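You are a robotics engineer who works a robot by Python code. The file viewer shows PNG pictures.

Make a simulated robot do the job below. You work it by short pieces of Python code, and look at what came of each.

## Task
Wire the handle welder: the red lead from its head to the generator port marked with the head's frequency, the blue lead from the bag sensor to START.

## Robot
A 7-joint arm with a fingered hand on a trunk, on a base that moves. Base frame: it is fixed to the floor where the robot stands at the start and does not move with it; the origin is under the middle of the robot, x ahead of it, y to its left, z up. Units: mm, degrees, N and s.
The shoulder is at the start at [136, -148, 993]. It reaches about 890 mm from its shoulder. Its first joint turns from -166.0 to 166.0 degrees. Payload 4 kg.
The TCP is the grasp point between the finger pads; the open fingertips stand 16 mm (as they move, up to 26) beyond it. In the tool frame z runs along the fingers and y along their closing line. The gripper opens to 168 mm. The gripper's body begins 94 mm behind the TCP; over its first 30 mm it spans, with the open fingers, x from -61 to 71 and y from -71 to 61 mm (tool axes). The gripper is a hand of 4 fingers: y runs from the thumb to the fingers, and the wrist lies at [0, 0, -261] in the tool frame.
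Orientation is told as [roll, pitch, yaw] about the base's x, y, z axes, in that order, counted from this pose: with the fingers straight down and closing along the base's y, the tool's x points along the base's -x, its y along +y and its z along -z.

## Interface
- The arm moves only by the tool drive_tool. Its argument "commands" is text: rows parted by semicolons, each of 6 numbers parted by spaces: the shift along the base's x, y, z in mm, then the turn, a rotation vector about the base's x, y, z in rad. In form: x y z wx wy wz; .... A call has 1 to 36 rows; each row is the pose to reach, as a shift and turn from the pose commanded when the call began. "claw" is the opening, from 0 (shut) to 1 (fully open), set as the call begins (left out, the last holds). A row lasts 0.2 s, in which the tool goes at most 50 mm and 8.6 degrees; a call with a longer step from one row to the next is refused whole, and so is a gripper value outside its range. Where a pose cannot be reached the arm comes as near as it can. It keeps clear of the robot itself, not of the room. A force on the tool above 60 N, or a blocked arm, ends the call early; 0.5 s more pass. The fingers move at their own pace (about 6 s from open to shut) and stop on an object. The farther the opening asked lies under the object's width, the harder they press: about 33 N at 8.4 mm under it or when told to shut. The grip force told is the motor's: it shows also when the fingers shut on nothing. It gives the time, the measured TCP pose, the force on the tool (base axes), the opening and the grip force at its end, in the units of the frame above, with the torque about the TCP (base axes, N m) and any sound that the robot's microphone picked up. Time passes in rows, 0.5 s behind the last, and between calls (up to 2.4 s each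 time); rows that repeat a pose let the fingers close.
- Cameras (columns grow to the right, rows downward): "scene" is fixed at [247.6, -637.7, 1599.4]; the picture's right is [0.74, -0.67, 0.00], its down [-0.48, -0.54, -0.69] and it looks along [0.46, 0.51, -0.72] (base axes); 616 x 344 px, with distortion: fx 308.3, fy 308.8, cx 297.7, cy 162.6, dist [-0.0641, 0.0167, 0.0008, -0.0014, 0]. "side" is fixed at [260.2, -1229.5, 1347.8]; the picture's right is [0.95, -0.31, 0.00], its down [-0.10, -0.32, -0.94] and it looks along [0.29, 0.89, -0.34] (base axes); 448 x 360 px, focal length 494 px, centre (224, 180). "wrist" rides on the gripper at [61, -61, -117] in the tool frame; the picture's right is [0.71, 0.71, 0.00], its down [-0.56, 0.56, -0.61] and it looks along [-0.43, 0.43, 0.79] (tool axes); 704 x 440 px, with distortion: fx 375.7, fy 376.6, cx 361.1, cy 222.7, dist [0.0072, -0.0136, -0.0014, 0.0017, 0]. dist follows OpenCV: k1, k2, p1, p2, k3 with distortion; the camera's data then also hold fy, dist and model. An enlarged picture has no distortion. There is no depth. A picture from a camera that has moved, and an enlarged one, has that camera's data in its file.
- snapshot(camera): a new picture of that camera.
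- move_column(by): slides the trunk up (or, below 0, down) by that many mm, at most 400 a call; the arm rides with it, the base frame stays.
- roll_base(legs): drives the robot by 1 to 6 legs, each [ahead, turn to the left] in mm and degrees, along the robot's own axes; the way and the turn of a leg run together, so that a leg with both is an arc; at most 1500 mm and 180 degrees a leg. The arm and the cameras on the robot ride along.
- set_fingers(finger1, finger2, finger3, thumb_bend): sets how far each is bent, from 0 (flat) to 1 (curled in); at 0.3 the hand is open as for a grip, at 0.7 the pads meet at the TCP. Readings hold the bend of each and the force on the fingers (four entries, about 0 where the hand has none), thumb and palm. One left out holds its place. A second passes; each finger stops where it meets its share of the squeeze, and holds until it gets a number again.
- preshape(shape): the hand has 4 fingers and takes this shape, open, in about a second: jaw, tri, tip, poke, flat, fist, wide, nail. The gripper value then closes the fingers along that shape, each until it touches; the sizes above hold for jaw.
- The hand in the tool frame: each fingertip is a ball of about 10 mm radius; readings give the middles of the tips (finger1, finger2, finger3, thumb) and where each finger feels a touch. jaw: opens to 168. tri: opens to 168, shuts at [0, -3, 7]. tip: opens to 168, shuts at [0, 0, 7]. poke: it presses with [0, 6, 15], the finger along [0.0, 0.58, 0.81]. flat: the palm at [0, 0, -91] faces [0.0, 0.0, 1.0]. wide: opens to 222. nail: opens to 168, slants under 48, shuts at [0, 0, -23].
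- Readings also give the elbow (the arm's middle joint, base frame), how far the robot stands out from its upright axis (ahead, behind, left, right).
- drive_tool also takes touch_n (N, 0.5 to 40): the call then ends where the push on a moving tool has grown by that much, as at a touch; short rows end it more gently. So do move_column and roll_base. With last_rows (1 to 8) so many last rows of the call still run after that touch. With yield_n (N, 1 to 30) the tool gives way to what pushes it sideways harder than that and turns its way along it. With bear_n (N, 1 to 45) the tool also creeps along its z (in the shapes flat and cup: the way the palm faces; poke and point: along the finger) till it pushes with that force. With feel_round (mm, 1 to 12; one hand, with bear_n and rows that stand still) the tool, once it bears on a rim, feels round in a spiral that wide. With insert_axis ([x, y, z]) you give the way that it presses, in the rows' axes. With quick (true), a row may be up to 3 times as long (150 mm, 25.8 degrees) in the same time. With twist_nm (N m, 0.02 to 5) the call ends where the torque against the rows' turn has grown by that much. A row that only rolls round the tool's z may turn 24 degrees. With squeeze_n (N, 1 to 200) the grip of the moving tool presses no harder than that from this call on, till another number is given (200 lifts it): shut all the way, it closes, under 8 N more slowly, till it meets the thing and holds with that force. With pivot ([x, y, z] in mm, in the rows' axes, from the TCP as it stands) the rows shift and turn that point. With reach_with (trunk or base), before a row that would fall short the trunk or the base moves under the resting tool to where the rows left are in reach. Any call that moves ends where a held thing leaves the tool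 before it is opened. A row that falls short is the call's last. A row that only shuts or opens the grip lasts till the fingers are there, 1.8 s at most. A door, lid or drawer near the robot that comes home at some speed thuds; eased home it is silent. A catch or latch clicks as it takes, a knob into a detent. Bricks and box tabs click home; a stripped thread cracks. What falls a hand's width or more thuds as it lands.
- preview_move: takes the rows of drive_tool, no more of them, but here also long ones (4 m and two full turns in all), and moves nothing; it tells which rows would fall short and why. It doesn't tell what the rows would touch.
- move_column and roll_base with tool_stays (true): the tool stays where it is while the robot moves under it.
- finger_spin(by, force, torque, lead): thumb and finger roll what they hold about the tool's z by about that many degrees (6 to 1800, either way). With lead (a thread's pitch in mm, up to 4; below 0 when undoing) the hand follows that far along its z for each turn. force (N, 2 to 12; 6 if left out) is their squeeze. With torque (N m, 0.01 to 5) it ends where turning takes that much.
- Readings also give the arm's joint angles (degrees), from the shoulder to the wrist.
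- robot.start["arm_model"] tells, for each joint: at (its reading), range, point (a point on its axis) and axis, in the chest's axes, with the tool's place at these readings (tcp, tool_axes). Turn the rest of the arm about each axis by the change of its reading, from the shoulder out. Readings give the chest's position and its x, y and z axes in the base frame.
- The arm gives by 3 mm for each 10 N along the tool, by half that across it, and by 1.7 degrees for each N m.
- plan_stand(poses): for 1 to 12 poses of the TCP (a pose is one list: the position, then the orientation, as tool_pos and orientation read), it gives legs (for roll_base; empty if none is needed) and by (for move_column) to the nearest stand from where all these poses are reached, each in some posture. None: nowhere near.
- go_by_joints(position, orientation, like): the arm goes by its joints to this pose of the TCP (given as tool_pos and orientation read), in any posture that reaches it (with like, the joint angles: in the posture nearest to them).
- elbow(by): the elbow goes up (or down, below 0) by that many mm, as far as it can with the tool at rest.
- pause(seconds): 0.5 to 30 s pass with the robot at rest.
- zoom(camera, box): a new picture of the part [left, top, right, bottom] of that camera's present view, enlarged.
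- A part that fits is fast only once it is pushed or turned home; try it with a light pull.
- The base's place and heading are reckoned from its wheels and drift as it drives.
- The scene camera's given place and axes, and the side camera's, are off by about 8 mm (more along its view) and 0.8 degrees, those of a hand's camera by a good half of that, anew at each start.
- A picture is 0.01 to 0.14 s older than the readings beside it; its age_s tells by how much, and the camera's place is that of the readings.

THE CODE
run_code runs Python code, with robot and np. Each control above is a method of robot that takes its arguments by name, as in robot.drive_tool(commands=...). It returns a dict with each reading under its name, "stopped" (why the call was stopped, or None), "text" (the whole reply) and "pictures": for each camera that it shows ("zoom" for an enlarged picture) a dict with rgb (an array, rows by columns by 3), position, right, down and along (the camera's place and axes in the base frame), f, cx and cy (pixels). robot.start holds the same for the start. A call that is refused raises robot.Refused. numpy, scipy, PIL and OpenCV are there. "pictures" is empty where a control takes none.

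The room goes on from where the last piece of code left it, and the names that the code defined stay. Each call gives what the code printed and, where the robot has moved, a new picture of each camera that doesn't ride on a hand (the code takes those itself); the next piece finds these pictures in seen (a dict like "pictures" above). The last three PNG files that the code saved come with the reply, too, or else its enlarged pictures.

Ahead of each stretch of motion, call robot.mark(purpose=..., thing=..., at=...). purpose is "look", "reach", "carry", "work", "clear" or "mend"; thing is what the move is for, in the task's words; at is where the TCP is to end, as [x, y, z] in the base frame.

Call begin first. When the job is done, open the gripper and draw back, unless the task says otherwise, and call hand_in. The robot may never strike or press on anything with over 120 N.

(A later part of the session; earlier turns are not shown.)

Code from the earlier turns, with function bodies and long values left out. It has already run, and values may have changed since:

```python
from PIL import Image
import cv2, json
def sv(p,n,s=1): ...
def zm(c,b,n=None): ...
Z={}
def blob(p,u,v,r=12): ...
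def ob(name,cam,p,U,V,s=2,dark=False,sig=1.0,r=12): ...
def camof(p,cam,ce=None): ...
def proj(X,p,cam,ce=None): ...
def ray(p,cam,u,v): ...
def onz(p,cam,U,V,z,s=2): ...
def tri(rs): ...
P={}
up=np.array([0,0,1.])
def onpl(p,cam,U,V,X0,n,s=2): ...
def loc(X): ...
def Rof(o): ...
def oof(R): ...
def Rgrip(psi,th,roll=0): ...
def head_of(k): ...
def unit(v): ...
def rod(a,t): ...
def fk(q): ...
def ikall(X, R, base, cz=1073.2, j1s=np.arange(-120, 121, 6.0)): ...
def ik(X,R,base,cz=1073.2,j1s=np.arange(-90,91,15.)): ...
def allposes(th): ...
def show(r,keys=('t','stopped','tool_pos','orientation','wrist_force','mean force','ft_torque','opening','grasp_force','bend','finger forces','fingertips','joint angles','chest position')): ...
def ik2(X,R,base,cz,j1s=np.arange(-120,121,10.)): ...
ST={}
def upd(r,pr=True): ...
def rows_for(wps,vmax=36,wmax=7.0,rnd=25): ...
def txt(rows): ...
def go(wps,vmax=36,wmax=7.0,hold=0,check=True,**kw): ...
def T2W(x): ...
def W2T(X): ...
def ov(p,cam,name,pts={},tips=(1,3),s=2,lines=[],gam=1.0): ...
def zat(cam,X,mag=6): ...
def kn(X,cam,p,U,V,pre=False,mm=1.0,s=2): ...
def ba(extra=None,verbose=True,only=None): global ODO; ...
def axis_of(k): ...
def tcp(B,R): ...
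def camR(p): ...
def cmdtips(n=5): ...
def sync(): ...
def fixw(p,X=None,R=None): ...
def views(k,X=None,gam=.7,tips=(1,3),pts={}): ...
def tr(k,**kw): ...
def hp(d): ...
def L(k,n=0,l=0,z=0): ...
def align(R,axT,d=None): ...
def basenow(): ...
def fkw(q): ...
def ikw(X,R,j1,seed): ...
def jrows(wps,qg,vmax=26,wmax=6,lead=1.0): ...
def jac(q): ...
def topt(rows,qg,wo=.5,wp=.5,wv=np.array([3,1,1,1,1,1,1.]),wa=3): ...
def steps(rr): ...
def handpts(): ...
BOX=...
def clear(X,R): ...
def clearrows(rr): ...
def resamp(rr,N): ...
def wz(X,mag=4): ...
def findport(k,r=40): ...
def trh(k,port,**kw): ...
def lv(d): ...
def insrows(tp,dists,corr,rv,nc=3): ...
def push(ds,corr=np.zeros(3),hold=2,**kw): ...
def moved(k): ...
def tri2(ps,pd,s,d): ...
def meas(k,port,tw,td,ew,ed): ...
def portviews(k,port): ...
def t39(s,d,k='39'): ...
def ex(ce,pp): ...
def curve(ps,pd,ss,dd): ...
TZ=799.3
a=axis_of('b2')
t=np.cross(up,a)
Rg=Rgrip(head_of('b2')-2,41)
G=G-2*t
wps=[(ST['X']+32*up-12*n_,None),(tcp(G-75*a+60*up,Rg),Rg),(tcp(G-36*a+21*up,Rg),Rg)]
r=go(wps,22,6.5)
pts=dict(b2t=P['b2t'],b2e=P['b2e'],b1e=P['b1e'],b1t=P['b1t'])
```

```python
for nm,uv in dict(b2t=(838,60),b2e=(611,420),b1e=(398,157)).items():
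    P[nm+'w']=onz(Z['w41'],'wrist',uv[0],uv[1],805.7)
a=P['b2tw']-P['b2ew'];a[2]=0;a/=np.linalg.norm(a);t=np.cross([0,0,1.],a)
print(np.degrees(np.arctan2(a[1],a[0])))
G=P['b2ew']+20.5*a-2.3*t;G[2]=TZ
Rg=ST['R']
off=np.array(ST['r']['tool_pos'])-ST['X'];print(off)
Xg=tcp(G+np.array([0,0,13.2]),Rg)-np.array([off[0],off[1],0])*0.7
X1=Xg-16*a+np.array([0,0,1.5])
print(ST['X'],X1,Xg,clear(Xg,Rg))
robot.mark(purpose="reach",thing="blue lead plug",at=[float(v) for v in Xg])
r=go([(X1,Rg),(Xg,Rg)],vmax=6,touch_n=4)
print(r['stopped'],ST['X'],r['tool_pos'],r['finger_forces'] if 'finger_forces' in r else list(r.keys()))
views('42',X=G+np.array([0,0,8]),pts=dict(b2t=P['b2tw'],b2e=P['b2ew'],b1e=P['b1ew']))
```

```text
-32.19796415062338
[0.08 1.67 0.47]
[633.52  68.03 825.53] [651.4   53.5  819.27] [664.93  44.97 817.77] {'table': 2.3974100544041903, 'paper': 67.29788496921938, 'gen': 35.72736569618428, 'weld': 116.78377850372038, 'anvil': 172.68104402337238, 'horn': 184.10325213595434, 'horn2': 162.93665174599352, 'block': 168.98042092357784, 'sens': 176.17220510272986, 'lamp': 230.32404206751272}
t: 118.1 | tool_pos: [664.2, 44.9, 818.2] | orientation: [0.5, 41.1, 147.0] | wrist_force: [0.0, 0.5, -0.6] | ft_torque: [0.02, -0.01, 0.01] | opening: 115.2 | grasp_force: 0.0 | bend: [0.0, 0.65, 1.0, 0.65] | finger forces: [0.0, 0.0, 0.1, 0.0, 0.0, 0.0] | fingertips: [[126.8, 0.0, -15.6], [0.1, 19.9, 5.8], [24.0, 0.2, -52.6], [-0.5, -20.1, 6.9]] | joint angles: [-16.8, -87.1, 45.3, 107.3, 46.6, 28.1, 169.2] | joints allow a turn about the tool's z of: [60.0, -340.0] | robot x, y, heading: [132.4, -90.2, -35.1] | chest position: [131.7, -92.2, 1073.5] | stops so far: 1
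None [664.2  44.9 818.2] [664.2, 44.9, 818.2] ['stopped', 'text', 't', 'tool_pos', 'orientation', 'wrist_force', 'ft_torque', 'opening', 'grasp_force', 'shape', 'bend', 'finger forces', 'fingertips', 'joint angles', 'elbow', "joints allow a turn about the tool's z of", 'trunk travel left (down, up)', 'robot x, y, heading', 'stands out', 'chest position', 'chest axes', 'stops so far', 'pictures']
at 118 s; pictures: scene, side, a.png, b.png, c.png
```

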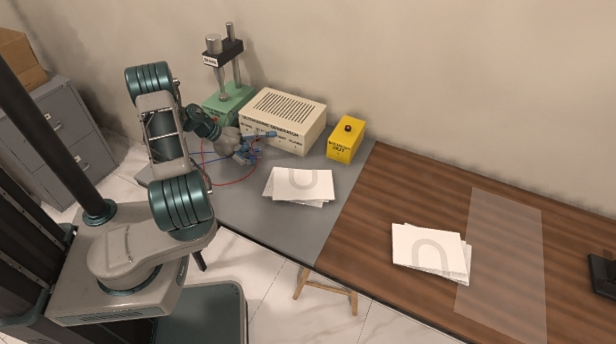

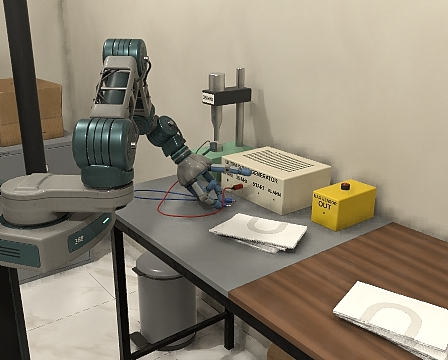

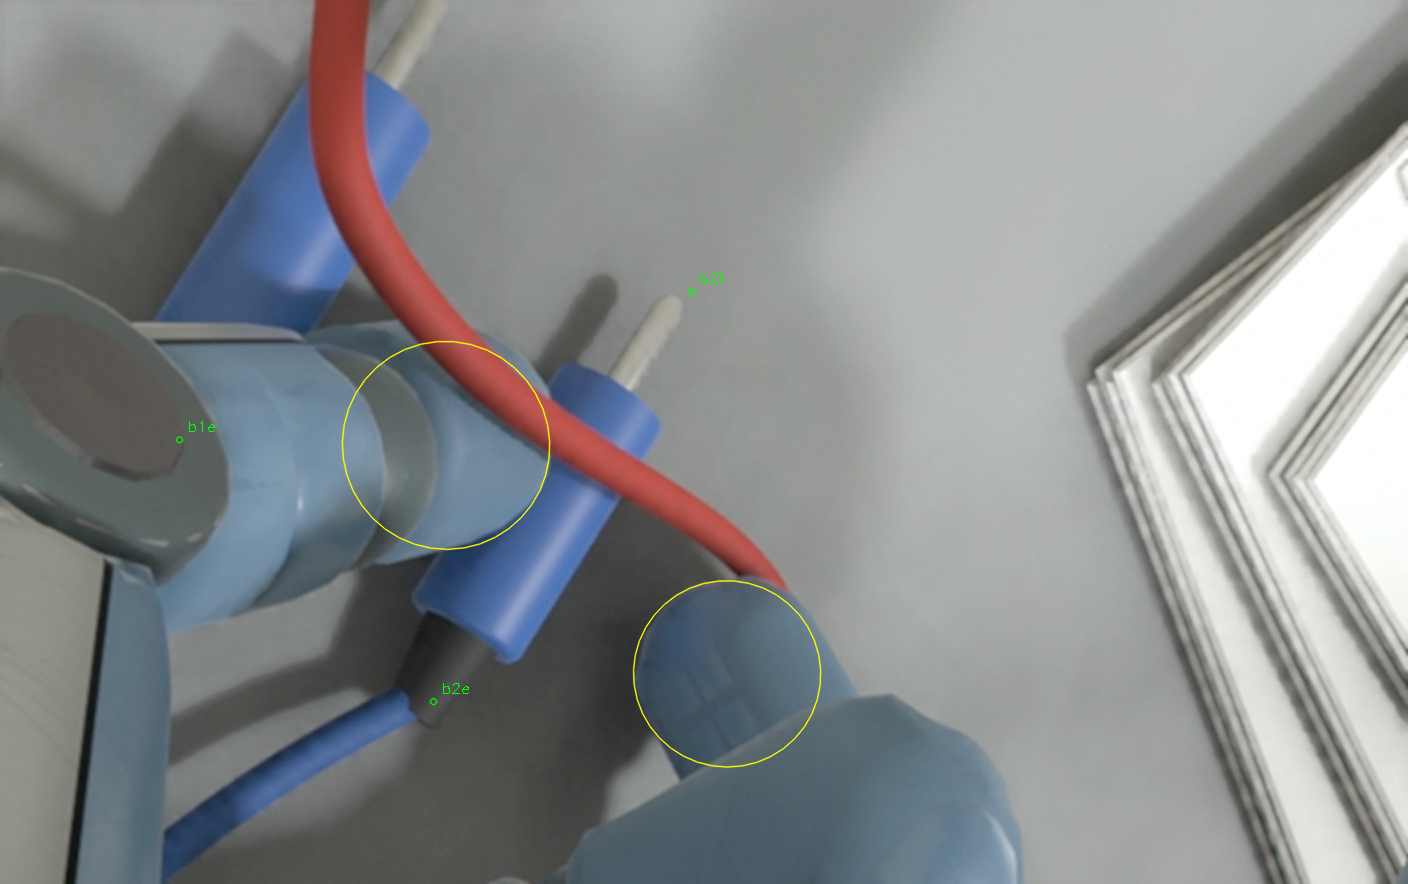

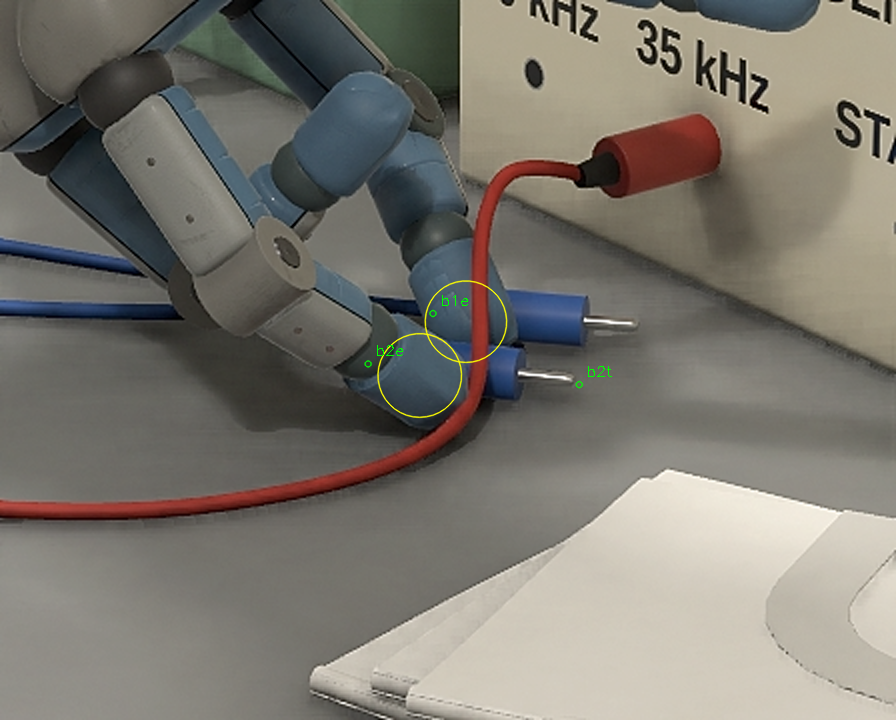

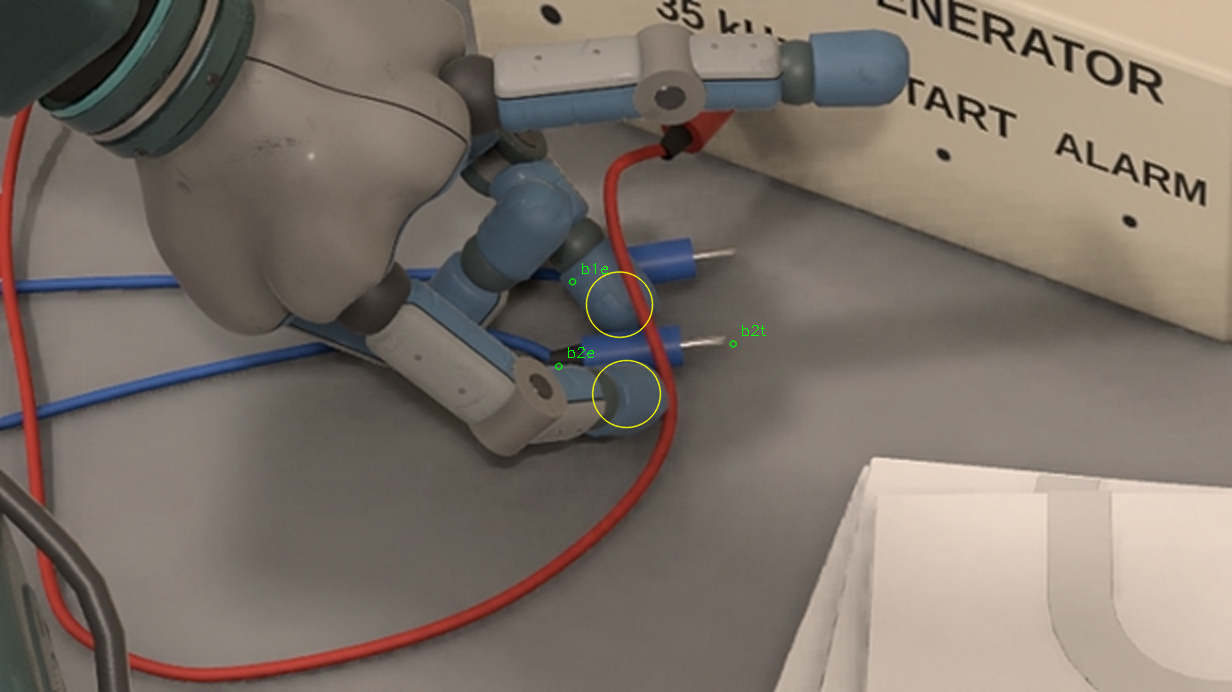

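```python
sync();print(ST['X'],ST['r']['tool_pos'])
tp=onz(Z['w42'],'wrist',674,298,805.7);en=onz(Z['w42'],'wrist',420,708,805.7)
print(tp,en,np.linalg.norm(tp-en),np.degrees(np.arctan2(*(tp-en)[[1,0]])))
print(W2T(tp),W2T(en))
for i in (1,3):
    B=T2W(np.array(ST['r']['fingertips'][i]));print(i,B,(B-en)@a,(B-en)@t,B[2]-TZ)
```

```text
[664.87  44.91 817.73] [664.2, 44.9, 818.2]
[696.64  30.44 805.7 ] [652.07  57.94 805.7 ] 52.37530028303253 -31.668620736035233
[18.11 -5.45 31.72] [-21.34  -3.93  -2.69]
1 [657.17  26.13 813.55] 21.268620904910957 -24.20240210797059 14.253495435629816
3 [679.37  59.39 812.07] 22.328736095435353 15.77555319087239 12.76714221161717
at 118 s; pictures: scene, side
```

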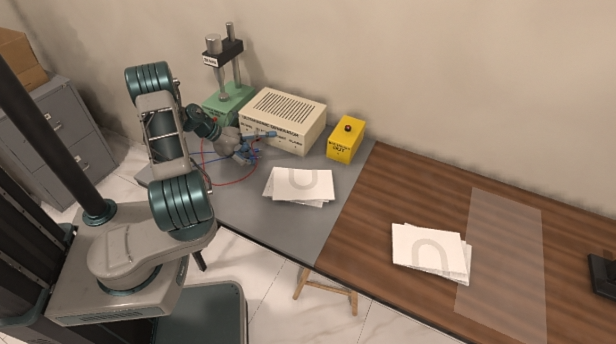

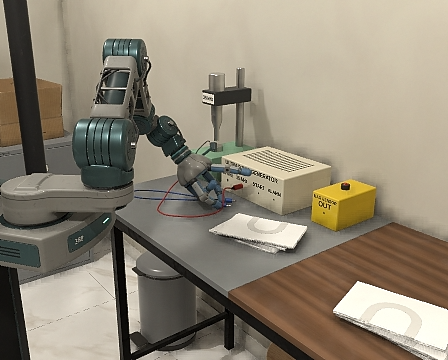

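```python
X0=ST['X'].copy()
r=robot.drive_tool(commands="%.2f %.2f -0.3 0 0 0"%tuple(0.8*t[:2]),squeeze_n=6);upd(r,False)
r=robot.set_fingers(finger2=0.72,thumb_bend=0.69);upd(r)
r=robot.drive_tool(commands=";".join("0 0 %.2f 0 0 0"%z for z in [-0.3,-0.6,-0.8,-0.8,-0.8,-0.8]));upd(r)
sync()
views('43',X=G+np.array([0,0,8]))
```

```text
t: 120.1 | tool_pos: [665.1, 46.9, 818.9] | orientation: [0.5, 41.1, 147.0] | wrist_force: [0.4, -0.7, 0.9] | mean force: [0.13, -0.04, -0.15] | ft_torque: [0.0, -0.01, -0.02] | opening: 114.6 | grasp_force: 0.1 | bend: [0.0, 0.67, 1.0, 0.68] | finger forces: [0.0, 0.0, 0.1, 0.0, 0.2, 0.0] | fingertips: [[126.8, 0.0, -15.6], [-0.1, 15.1, 6.7], [24.0, 0.2, -52.6], [0.3, -14.9, 6.7]] | touch: [-, -, -, [-2.3, -6.1, 9.8]] | joint angles: [-16.9, -86.9, 45.4, 107.1, 46.7, 28.1, 169.1] | robot x, y, heading: [132.4, -90.2, -35.1] | chest position: [131.7, -92.2, 1073.5] | stops so far: 1
t: 121.6 | tool_pos: [665.0, 45.9, 817.6] | orientation: [0.3, 41.0, 146.8] | wrist_force: [0.3, 0.0, 2.9] | mean force: [0.7, 0.29, 3.02] | ft_torque: [-0.02, 0.0, 0.01] | opening: 113.6 | grasp_force: 3.0 | bend: [0.0, 0.68, 1.0, 0.68] | finger forces: [0.0, 3.3, 0.0, 0.1, 2.7, 0.0] | fingertips: [[126.8, 0.0, -15.6], [-0.1, 14.7, 7.3], [24.0, 0.2, -52.6], [-0.5, -11.2, 5.5]] | touch: [-, [-2.9, 8.1, 10.9], -, [-2.9, -4.4, 9.0]] | joint angles: [-16.9, -86.9, 45.6, 107.1, 46.7, 28.0, 169.2] | joints allow a turn about the tool's z of: [60.0, -340.0] | robot x, y, heading: [132.4, -90.2, -35.1] | chest position: [131.6, -92.3, 1073.5] | stops so far: 1
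at 122 s; pictures: scene, side, a.png, b.png, c.png
```

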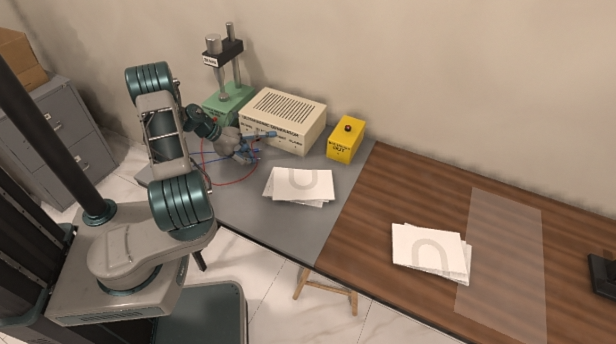

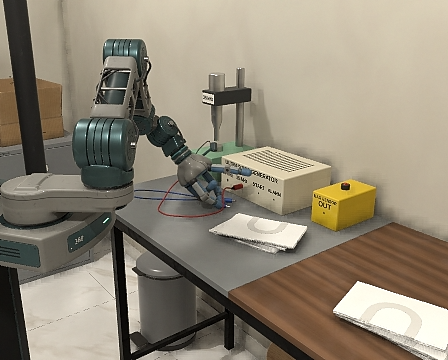

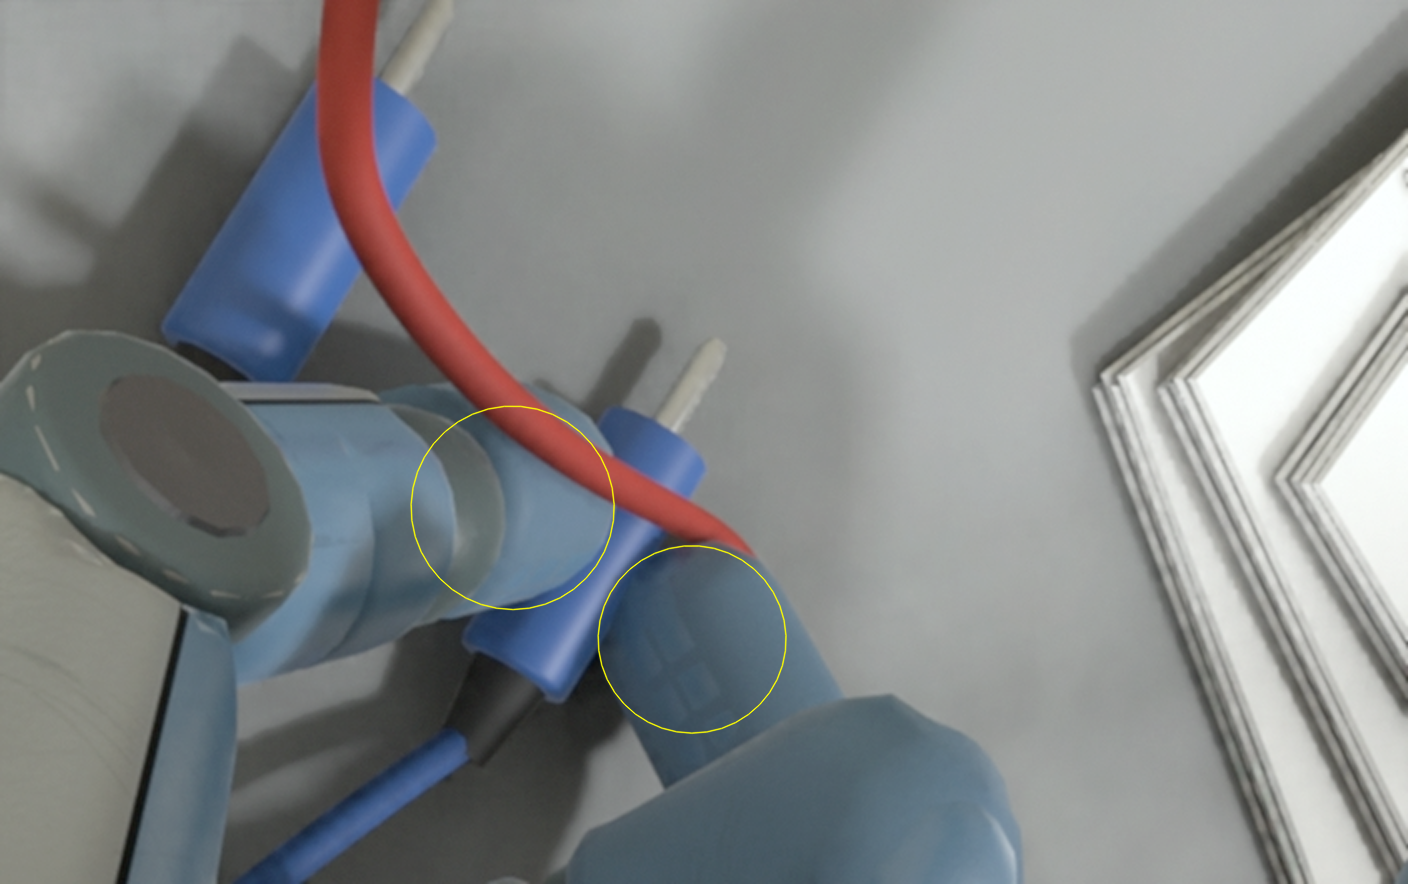

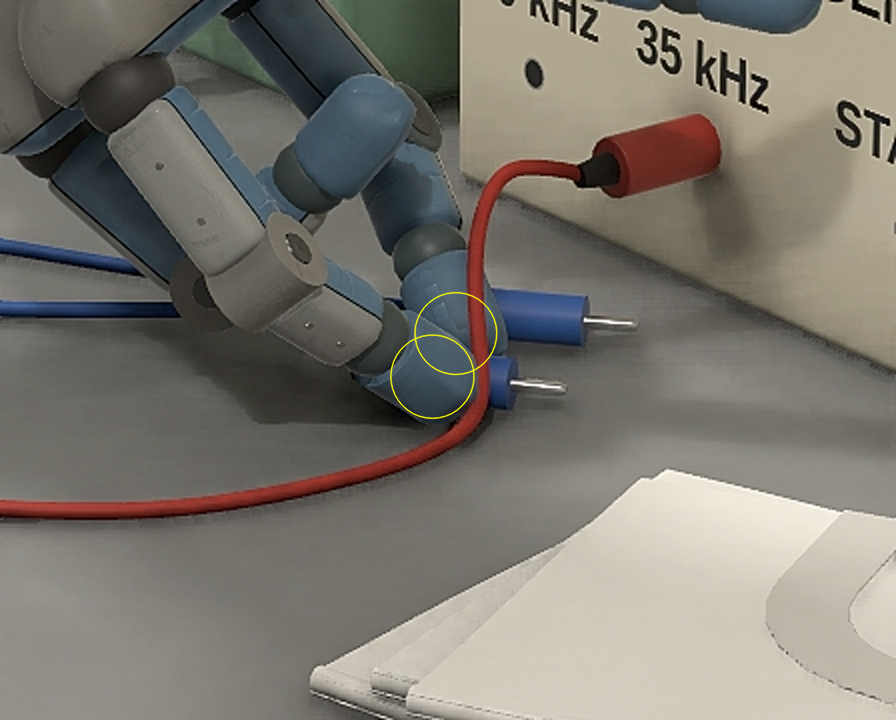

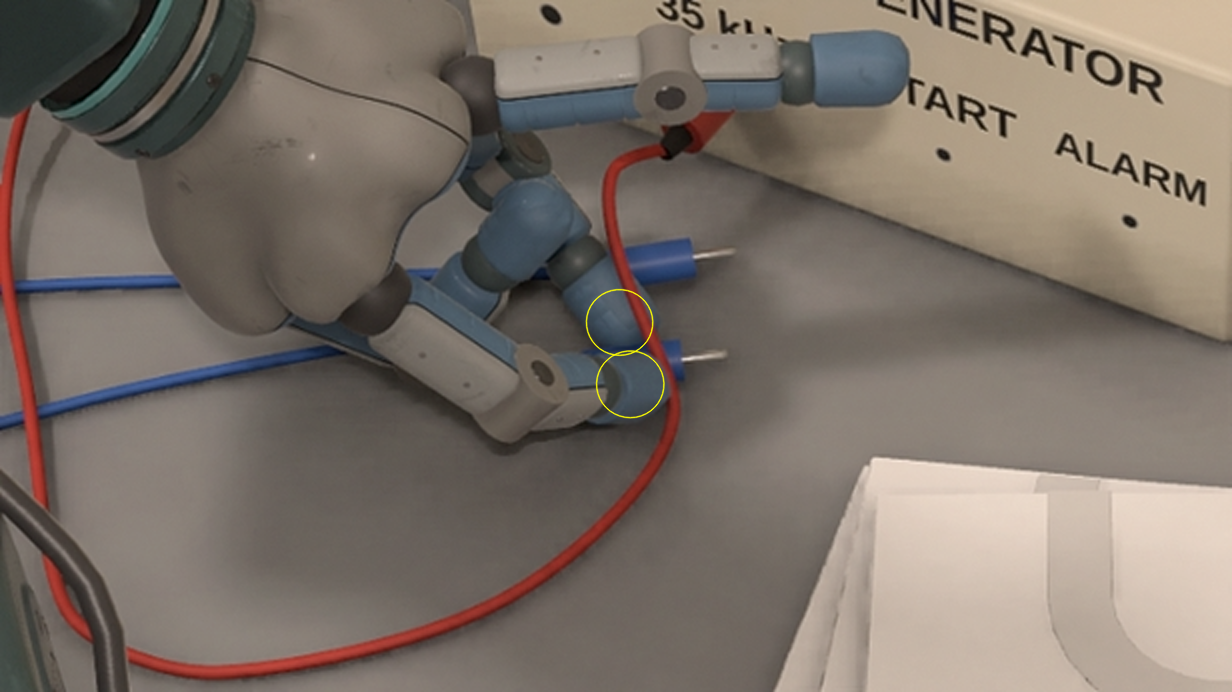

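```python
robot.mark(purpose="carry",thing="blue lead plug to the bag sensor OUT port",at=[float(v) for v in L('out',-48,0,10)])
seq=[(0,1.5),(1.5,3),(5,4),(11,4.5),(19,5),(28,5.5),(36,6.5),(42,9),(46,14),(48,21),(48,29)]
r=robot.drive_tool(commands=";".join("%.2f %.2f %.2f 0 0 0"%(-d*a[0],-d*a[1],z) for d,z in seq));upd(r)
sync()
views('44',X=T2W(np.array([0,0,10.])))
```

```text
t: 123.2 | tool_pos: [638.2, 63.4, 823.2] | orientation: [0.2, 41.1, 147.0] | wrist_force: [-0.2, -0.2, -0.1] | ft_torque: [0.02, -0.01, 0.04] | opening: 114.2 | grasp_force: 0.2 | bend: [0.0, 0.7, 1.0, 0.69] | finger forces: [0.0, 0.0, 0.1, 0.0, 0.0, 0.0] | fingertips: [[126.8, 0.0, -15.6], [0.2, 11.4, 6.3], [24.0, 0.2, -52.6], [-0.1, -11.3, 6.9]] | joint angles: [-18.8, -90.0, 44.2, 108.2, 47.3, 31.3, 172.4] | joints allow a turn about the tool's z of: [0.0, -350.0] | robot x, y, heading: [132.4, -90.2, -35.1] | chest position: [131.5, -92.1, 1073.5] | stops so far: 1 | stopped in row 7: the held thing left the tool; the commanded pose is now the measured one
at 123 s; pictures: scene, side, a.png, b.png, c.png
```

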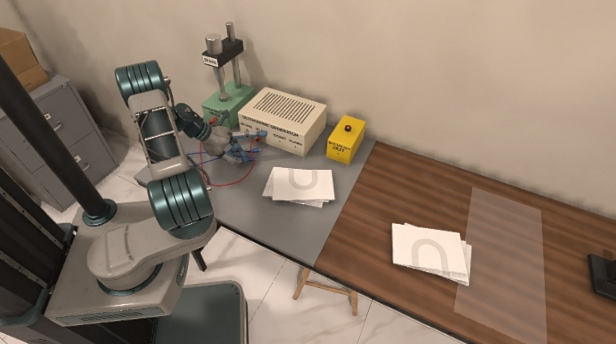

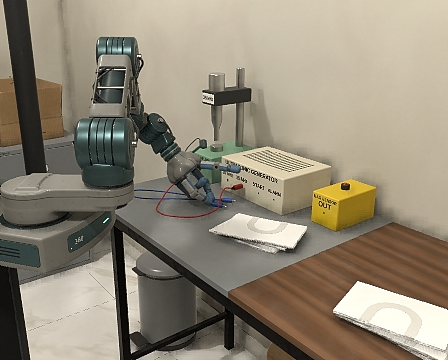

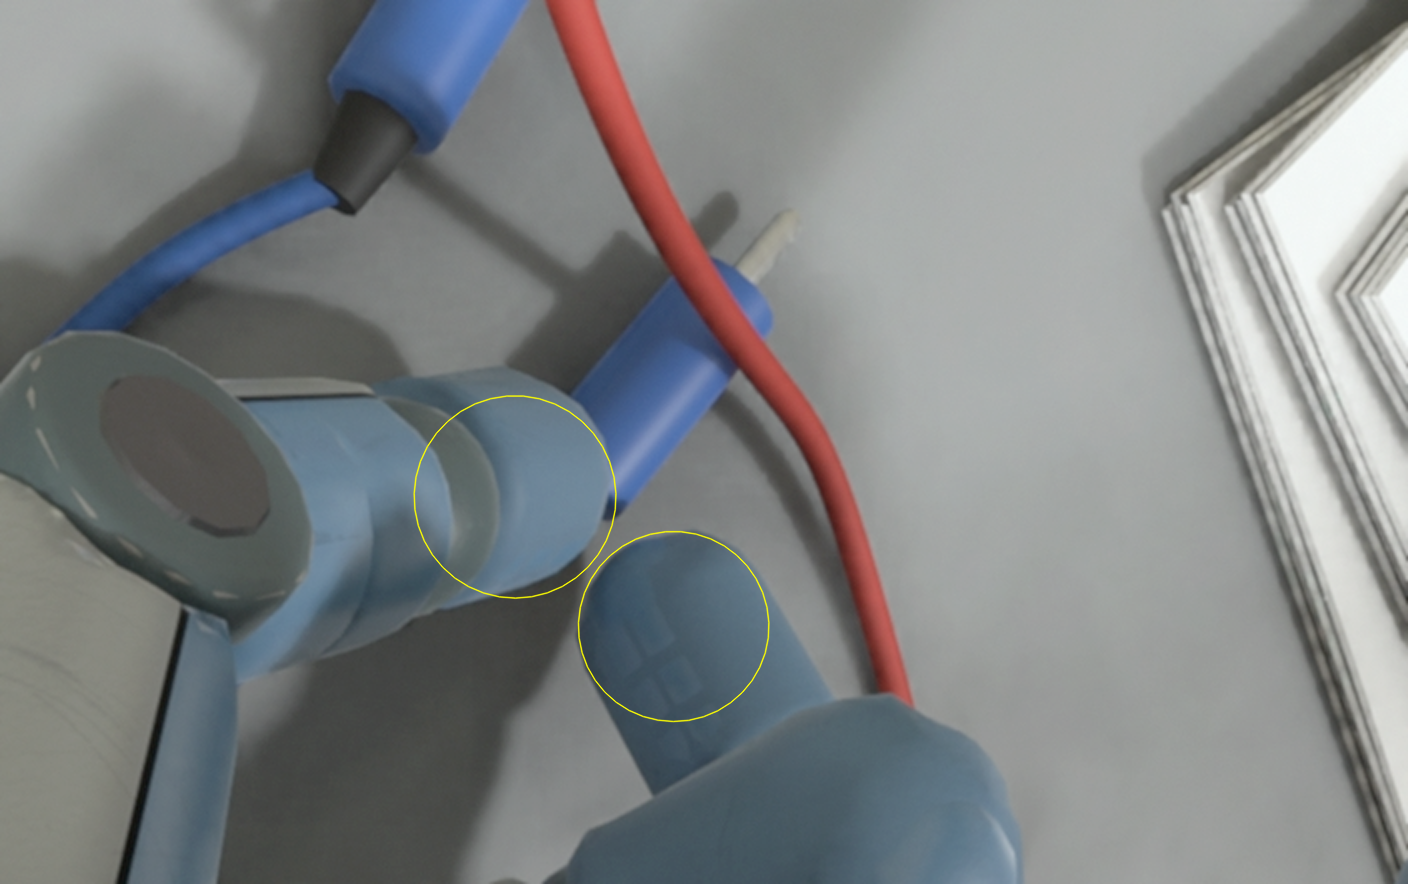

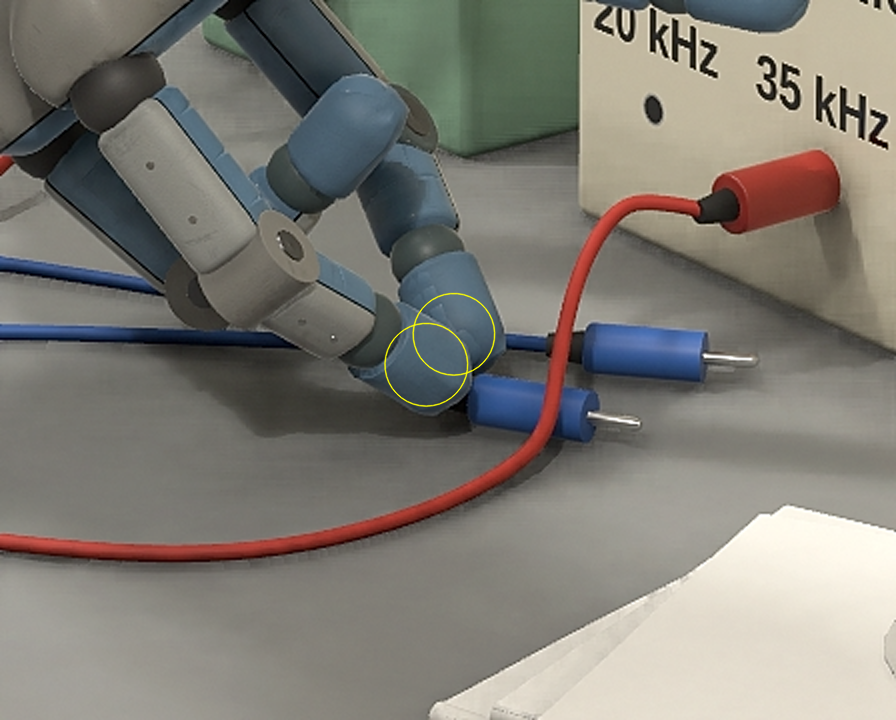

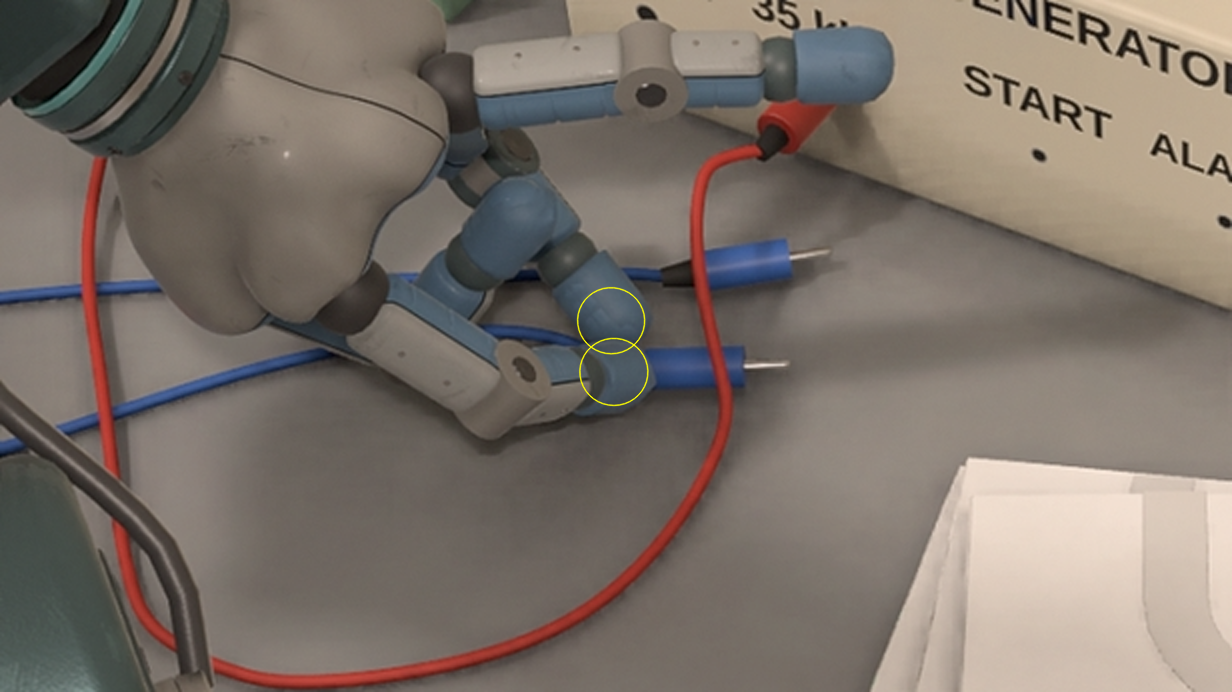

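```python
print(list(Z.keys()))
print(Z['w43'].keys())
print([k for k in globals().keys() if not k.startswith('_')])
```

```text
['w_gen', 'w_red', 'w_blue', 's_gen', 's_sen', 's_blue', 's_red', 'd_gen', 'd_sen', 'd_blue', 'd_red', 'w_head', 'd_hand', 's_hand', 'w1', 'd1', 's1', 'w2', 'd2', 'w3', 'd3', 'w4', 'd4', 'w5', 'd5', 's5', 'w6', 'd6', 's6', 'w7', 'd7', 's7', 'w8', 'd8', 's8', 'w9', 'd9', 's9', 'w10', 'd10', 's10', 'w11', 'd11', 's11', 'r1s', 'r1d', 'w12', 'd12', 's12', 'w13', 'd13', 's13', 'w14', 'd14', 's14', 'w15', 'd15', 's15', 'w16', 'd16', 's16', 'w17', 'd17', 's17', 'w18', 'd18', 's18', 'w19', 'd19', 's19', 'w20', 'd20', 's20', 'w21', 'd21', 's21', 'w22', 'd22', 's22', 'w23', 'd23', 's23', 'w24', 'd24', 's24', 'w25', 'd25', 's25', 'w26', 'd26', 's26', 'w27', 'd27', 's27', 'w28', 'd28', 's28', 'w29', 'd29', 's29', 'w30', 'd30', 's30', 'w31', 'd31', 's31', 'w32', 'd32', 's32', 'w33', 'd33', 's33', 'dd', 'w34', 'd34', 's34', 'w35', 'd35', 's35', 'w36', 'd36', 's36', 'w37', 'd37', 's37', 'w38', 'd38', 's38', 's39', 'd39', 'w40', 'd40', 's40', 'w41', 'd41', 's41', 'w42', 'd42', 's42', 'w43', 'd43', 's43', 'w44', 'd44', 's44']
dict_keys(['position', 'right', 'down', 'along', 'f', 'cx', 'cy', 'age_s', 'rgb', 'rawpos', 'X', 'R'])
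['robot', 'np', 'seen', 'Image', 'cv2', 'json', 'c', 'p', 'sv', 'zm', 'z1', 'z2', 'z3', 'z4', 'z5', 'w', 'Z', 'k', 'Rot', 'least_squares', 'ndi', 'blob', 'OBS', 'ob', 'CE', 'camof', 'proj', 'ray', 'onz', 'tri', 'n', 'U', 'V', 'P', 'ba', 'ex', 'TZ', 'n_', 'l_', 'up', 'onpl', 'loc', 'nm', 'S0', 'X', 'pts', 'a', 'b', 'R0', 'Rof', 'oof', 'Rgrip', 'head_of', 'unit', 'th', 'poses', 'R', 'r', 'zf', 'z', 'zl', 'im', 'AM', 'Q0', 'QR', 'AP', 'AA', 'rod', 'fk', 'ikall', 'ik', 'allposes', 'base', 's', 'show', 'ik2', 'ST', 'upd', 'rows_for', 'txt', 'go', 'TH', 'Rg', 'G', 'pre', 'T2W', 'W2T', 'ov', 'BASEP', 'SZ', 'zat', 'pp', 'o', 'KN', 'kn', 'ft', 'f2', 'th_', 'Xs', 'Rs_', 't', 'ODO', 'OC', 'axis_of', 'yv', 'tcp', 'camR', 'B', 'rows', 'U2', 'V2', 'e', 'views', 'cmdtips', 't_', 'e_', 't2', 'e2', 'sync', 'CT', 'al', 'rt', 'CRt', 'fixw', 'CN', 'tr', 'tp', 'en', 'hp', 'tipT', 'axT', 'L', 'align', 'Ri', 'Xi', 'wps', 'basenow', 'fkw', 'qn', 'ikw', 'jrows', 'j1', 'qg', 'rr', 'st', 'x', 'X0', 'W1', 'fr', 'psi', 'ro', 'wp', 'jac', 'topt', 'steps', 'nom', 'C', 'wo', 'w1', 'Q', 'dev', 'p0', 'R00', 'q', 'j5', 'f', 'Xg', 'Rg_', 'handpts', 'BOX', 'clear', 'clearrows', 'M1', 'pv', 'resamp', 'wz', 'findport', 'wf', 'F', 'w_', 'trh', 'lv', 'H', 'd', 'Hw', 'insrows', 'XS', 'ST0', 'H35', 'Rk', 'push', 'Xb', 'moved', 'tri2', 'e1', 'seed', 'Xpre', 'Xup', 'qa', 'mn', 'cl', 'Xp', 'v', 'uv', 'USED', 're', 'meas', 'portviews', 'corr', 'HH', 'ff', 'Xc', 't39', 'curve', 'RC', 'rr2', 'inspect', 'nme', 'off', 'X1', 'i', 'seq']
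at 123 s; pictures: none, as the robot has not moved
```

```python
for i in range(1,45):
    k='w%d'%i
    if k in Z and 'X' in Z[k]:
        X=np.array(Z[k]['X']);R=np.array(Z[k]['R'])
        B=X+R@[0,0,7]
        print(k,np.round(X,1),np.round(oof(R),1),'tilt %.1f'%np.degrees(np.arccos(-R[2,2])),'ball %.1f'%(B[2]-TZ))
print(BOX)
print(cmdtips)
```

```text
w6 [ 606.2 -338.7  822.4] [  0.3  39.9 -71.4] tilt 39.9 ball 17.7
w7 [ 609.5 -333.4  818.1] [  0.3  39.9 -63.5] tilt 39.9 ball 13.5
w8 [ 609.4 -333.5  817.8] [  0.4  40.  -63.4] tilt 40.0 ball 13.1
w9 [ 609.5 -333.6  862.6] [  0.3  40.  -63.4] tilt 40.0 ball 58.0
w10 [695.1 -29.2 872.7] [  -0.2   39.7 -147.8] tilt 39.7 ball 68.1
w11 [690.6  47.1 859. ] [  -0.4   40.  -159.1] tilt 40.0 ball 54.3
w12 [693.8  75.7 851.7] [  -0.2   39.7 -161.8] tilt 39.7 ball 47.0
w13 [712.2  83.6 851.7] [  -0.1   39.6 -163. ] tilt 39.6 ball 47.0
w14 [719.1  85.6 852.5] [   0.    39.6 -163. ] tilt 39.6 ball 47.8
w15 [719.1  85.5 853.1] [  -0.1   39.6 -163. ] tilt 39.6 ball 48.4
w16 [710.8  80.1 845. ] [  -0.1   39.6 -162.9] tilt 39.6 ball 40.3
w17 [709.7  82.9 845.6] [   0.    39.6 -163. ] tilt 39.6 ball 40.9
w18 [716.9  84.9 845.1] [  -0.    39.6 -163.1] tilt 39.6 ball 40.4
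w19 [691.2  72.5 844.2] [   0.    39.7 -163. ] tilt 39.7 ball 39.5
w20 [700.2  76.  844.6] [  -0.2   39.5 -163. ] tilt 39.5 ball 39.9
w21 [709.1  79.2 844.6] [   0.    39.6 -163. ] tilt 39.6 ball 39.9
w22 [704.5  77.2 844.7] [   0.    39.  -163.2] tilt 39.0 ball 40.0
w23 [720.7  83.5 844.6] [  -0.1   38.6 -163.1] tilt 38.6 ball 39.9
w24 [711.7  80.3 844.7] [   0.1   39.5 -163. ] tilt 39.5 ball 40.0
w25 [707.7  78.8 844.5] [   0.1   39.6 -163. ] tilt 39.6 ball 39.8
w26 [ 547.7 -346.2  900.4] [ -0.   39.  -39.2] tilt 39.0 ball 95.6
w27 [ 547.2 -346.4  818.2] [ -0.1  39.  -39.3] tilt 39.0 ball 13.4
w28 [ 564.6 -340.3  862.6] [ -0.1  39.2 -39.4] tilt 39.2 ball 57.9
w29 [585.7 208.1 866.7] [  11.1   35.5 -137.6] tilt 37.0 ball 61.8
w30 [585.8 208.1 866.7] [  11.3   35.6 -137.5] tilt 37.1 ball 61.8
w31 [590.4 172.  819.3] [  -0.2   37.  -110.9] tilt 37.0 ball 14.4
w32 [595.5 185.2 845.9] [   0.    37.  -110.8] tilt 37.0 ball 41.1
w33 [623.3 282.5 847.3] [  17.1   40.9 -155.1] tilt 43.7 ball 42.9
w34 [624.9 285.1 846.5] [  25.7   43.3 -147.1] tilt 49.0 ball 42.6
w35 [642.6 291.5 846.5] [  25.7   43.3 -147.1] tilt 49.0 ball 42.6
w36 [616.5 278.4 845.1] [  23.4   38.5 -145.1] tilt 44.1 ball 40.8
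w37 [644.5 288.6 845.3] [  23.5   38.1 -145.1] tilt 43.8 ball 41.0
w38 [634.8 283.9 845. ] [  23.4   38.6 -145.1] tilt 44.2 ball 40.7
w40 [633.5  68.  825.5] [  0.3  41.1 146.9] tilt 41.1 ball 21.0
w41 [633.5  68.  825.5] [  0.3  41.1 146.9] tilt 41.1 ball 21.0
w42 [664.2  44.9 818.2] [  0.5  41.1 147. ] tilt 41.1 ball 13.6
w43 [665.4  45.9 816.8] [  0.3  41.  146.8] tilt 41.0 ball 12.2
w44 [638.4  63.  823.6] [  0.2  41.1 147. ] tilt 41.1 ball 19.1
{'table': ([-370, -1500, -100], [400, 320, -40.5]), 'paper': ([-215, -360, -100], [-15, -110, -28]), 'gen': ([0, -175, -50], [200, 101, 71]), 'weld': ([0, 154, -50], [200, 289, 51]), 'anvil': ([50, 201, 0], [91, 241, 72]), 'horn': ([63, 214, 80], [78, 228, 170]), 'horn2': ([47, 197, 150], [94, 245, 315]), 'block': ([34, 190, 210], [195, 252, 265]), 'sens': ([40, -341, -50], [190, -249, 51]), 'lamp': ([95, -310, 0], [130, -280, 70])}
<function cmdtips at 0x7f985129e5c0>
at 123 s; pictures: none, as the robot has not moved
```

```python
def crop(k,box=(180,140,440,400),s=2):
    im=Image.fromarray(Z[k]['rgb']).crop(box).resize(((box[2]-box[0])*s,(box[3]-box[1])*s),Image.LANCZOS)
    x=np.array(im).astype(float)/255;x=(x**0.7*255).astype(np.uint8).copy()
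    cv2.putText(x,k,(5,25),cv2.FONT_HERSHEY_SIMPLEX,0.9,(0,255,0),2);return x
im=np.vstack([np.hstack([crop(k) for k in ['w8','w9','w28']]),np.hstack([crop(k) for k in ['w32','w34','w43']])])
Image.fromarray(im).save('a.png')
def full(k):
    x=np.array(Image.fromarray(Z[k]['rgb']).resize((560,450),Image.LANCZOS)).astype(float)/255;x=(x**0.7*255).astype(np.uint8).copy()
    cv2.putText(x,k,(5,25),cv2.FONT_HERSHEY_SIMPLEX,0.9,(0,255,0),2);return x
im=np.vstack([np.hstack([full(k) for k in ['d8','d9','d28']]),np.hstack([full(k) for k in ['d32','d34','d43']])])
Image.fromarray(im).save('b.png')
```

```text
at 123 s; pictures: a.png, b.png
```

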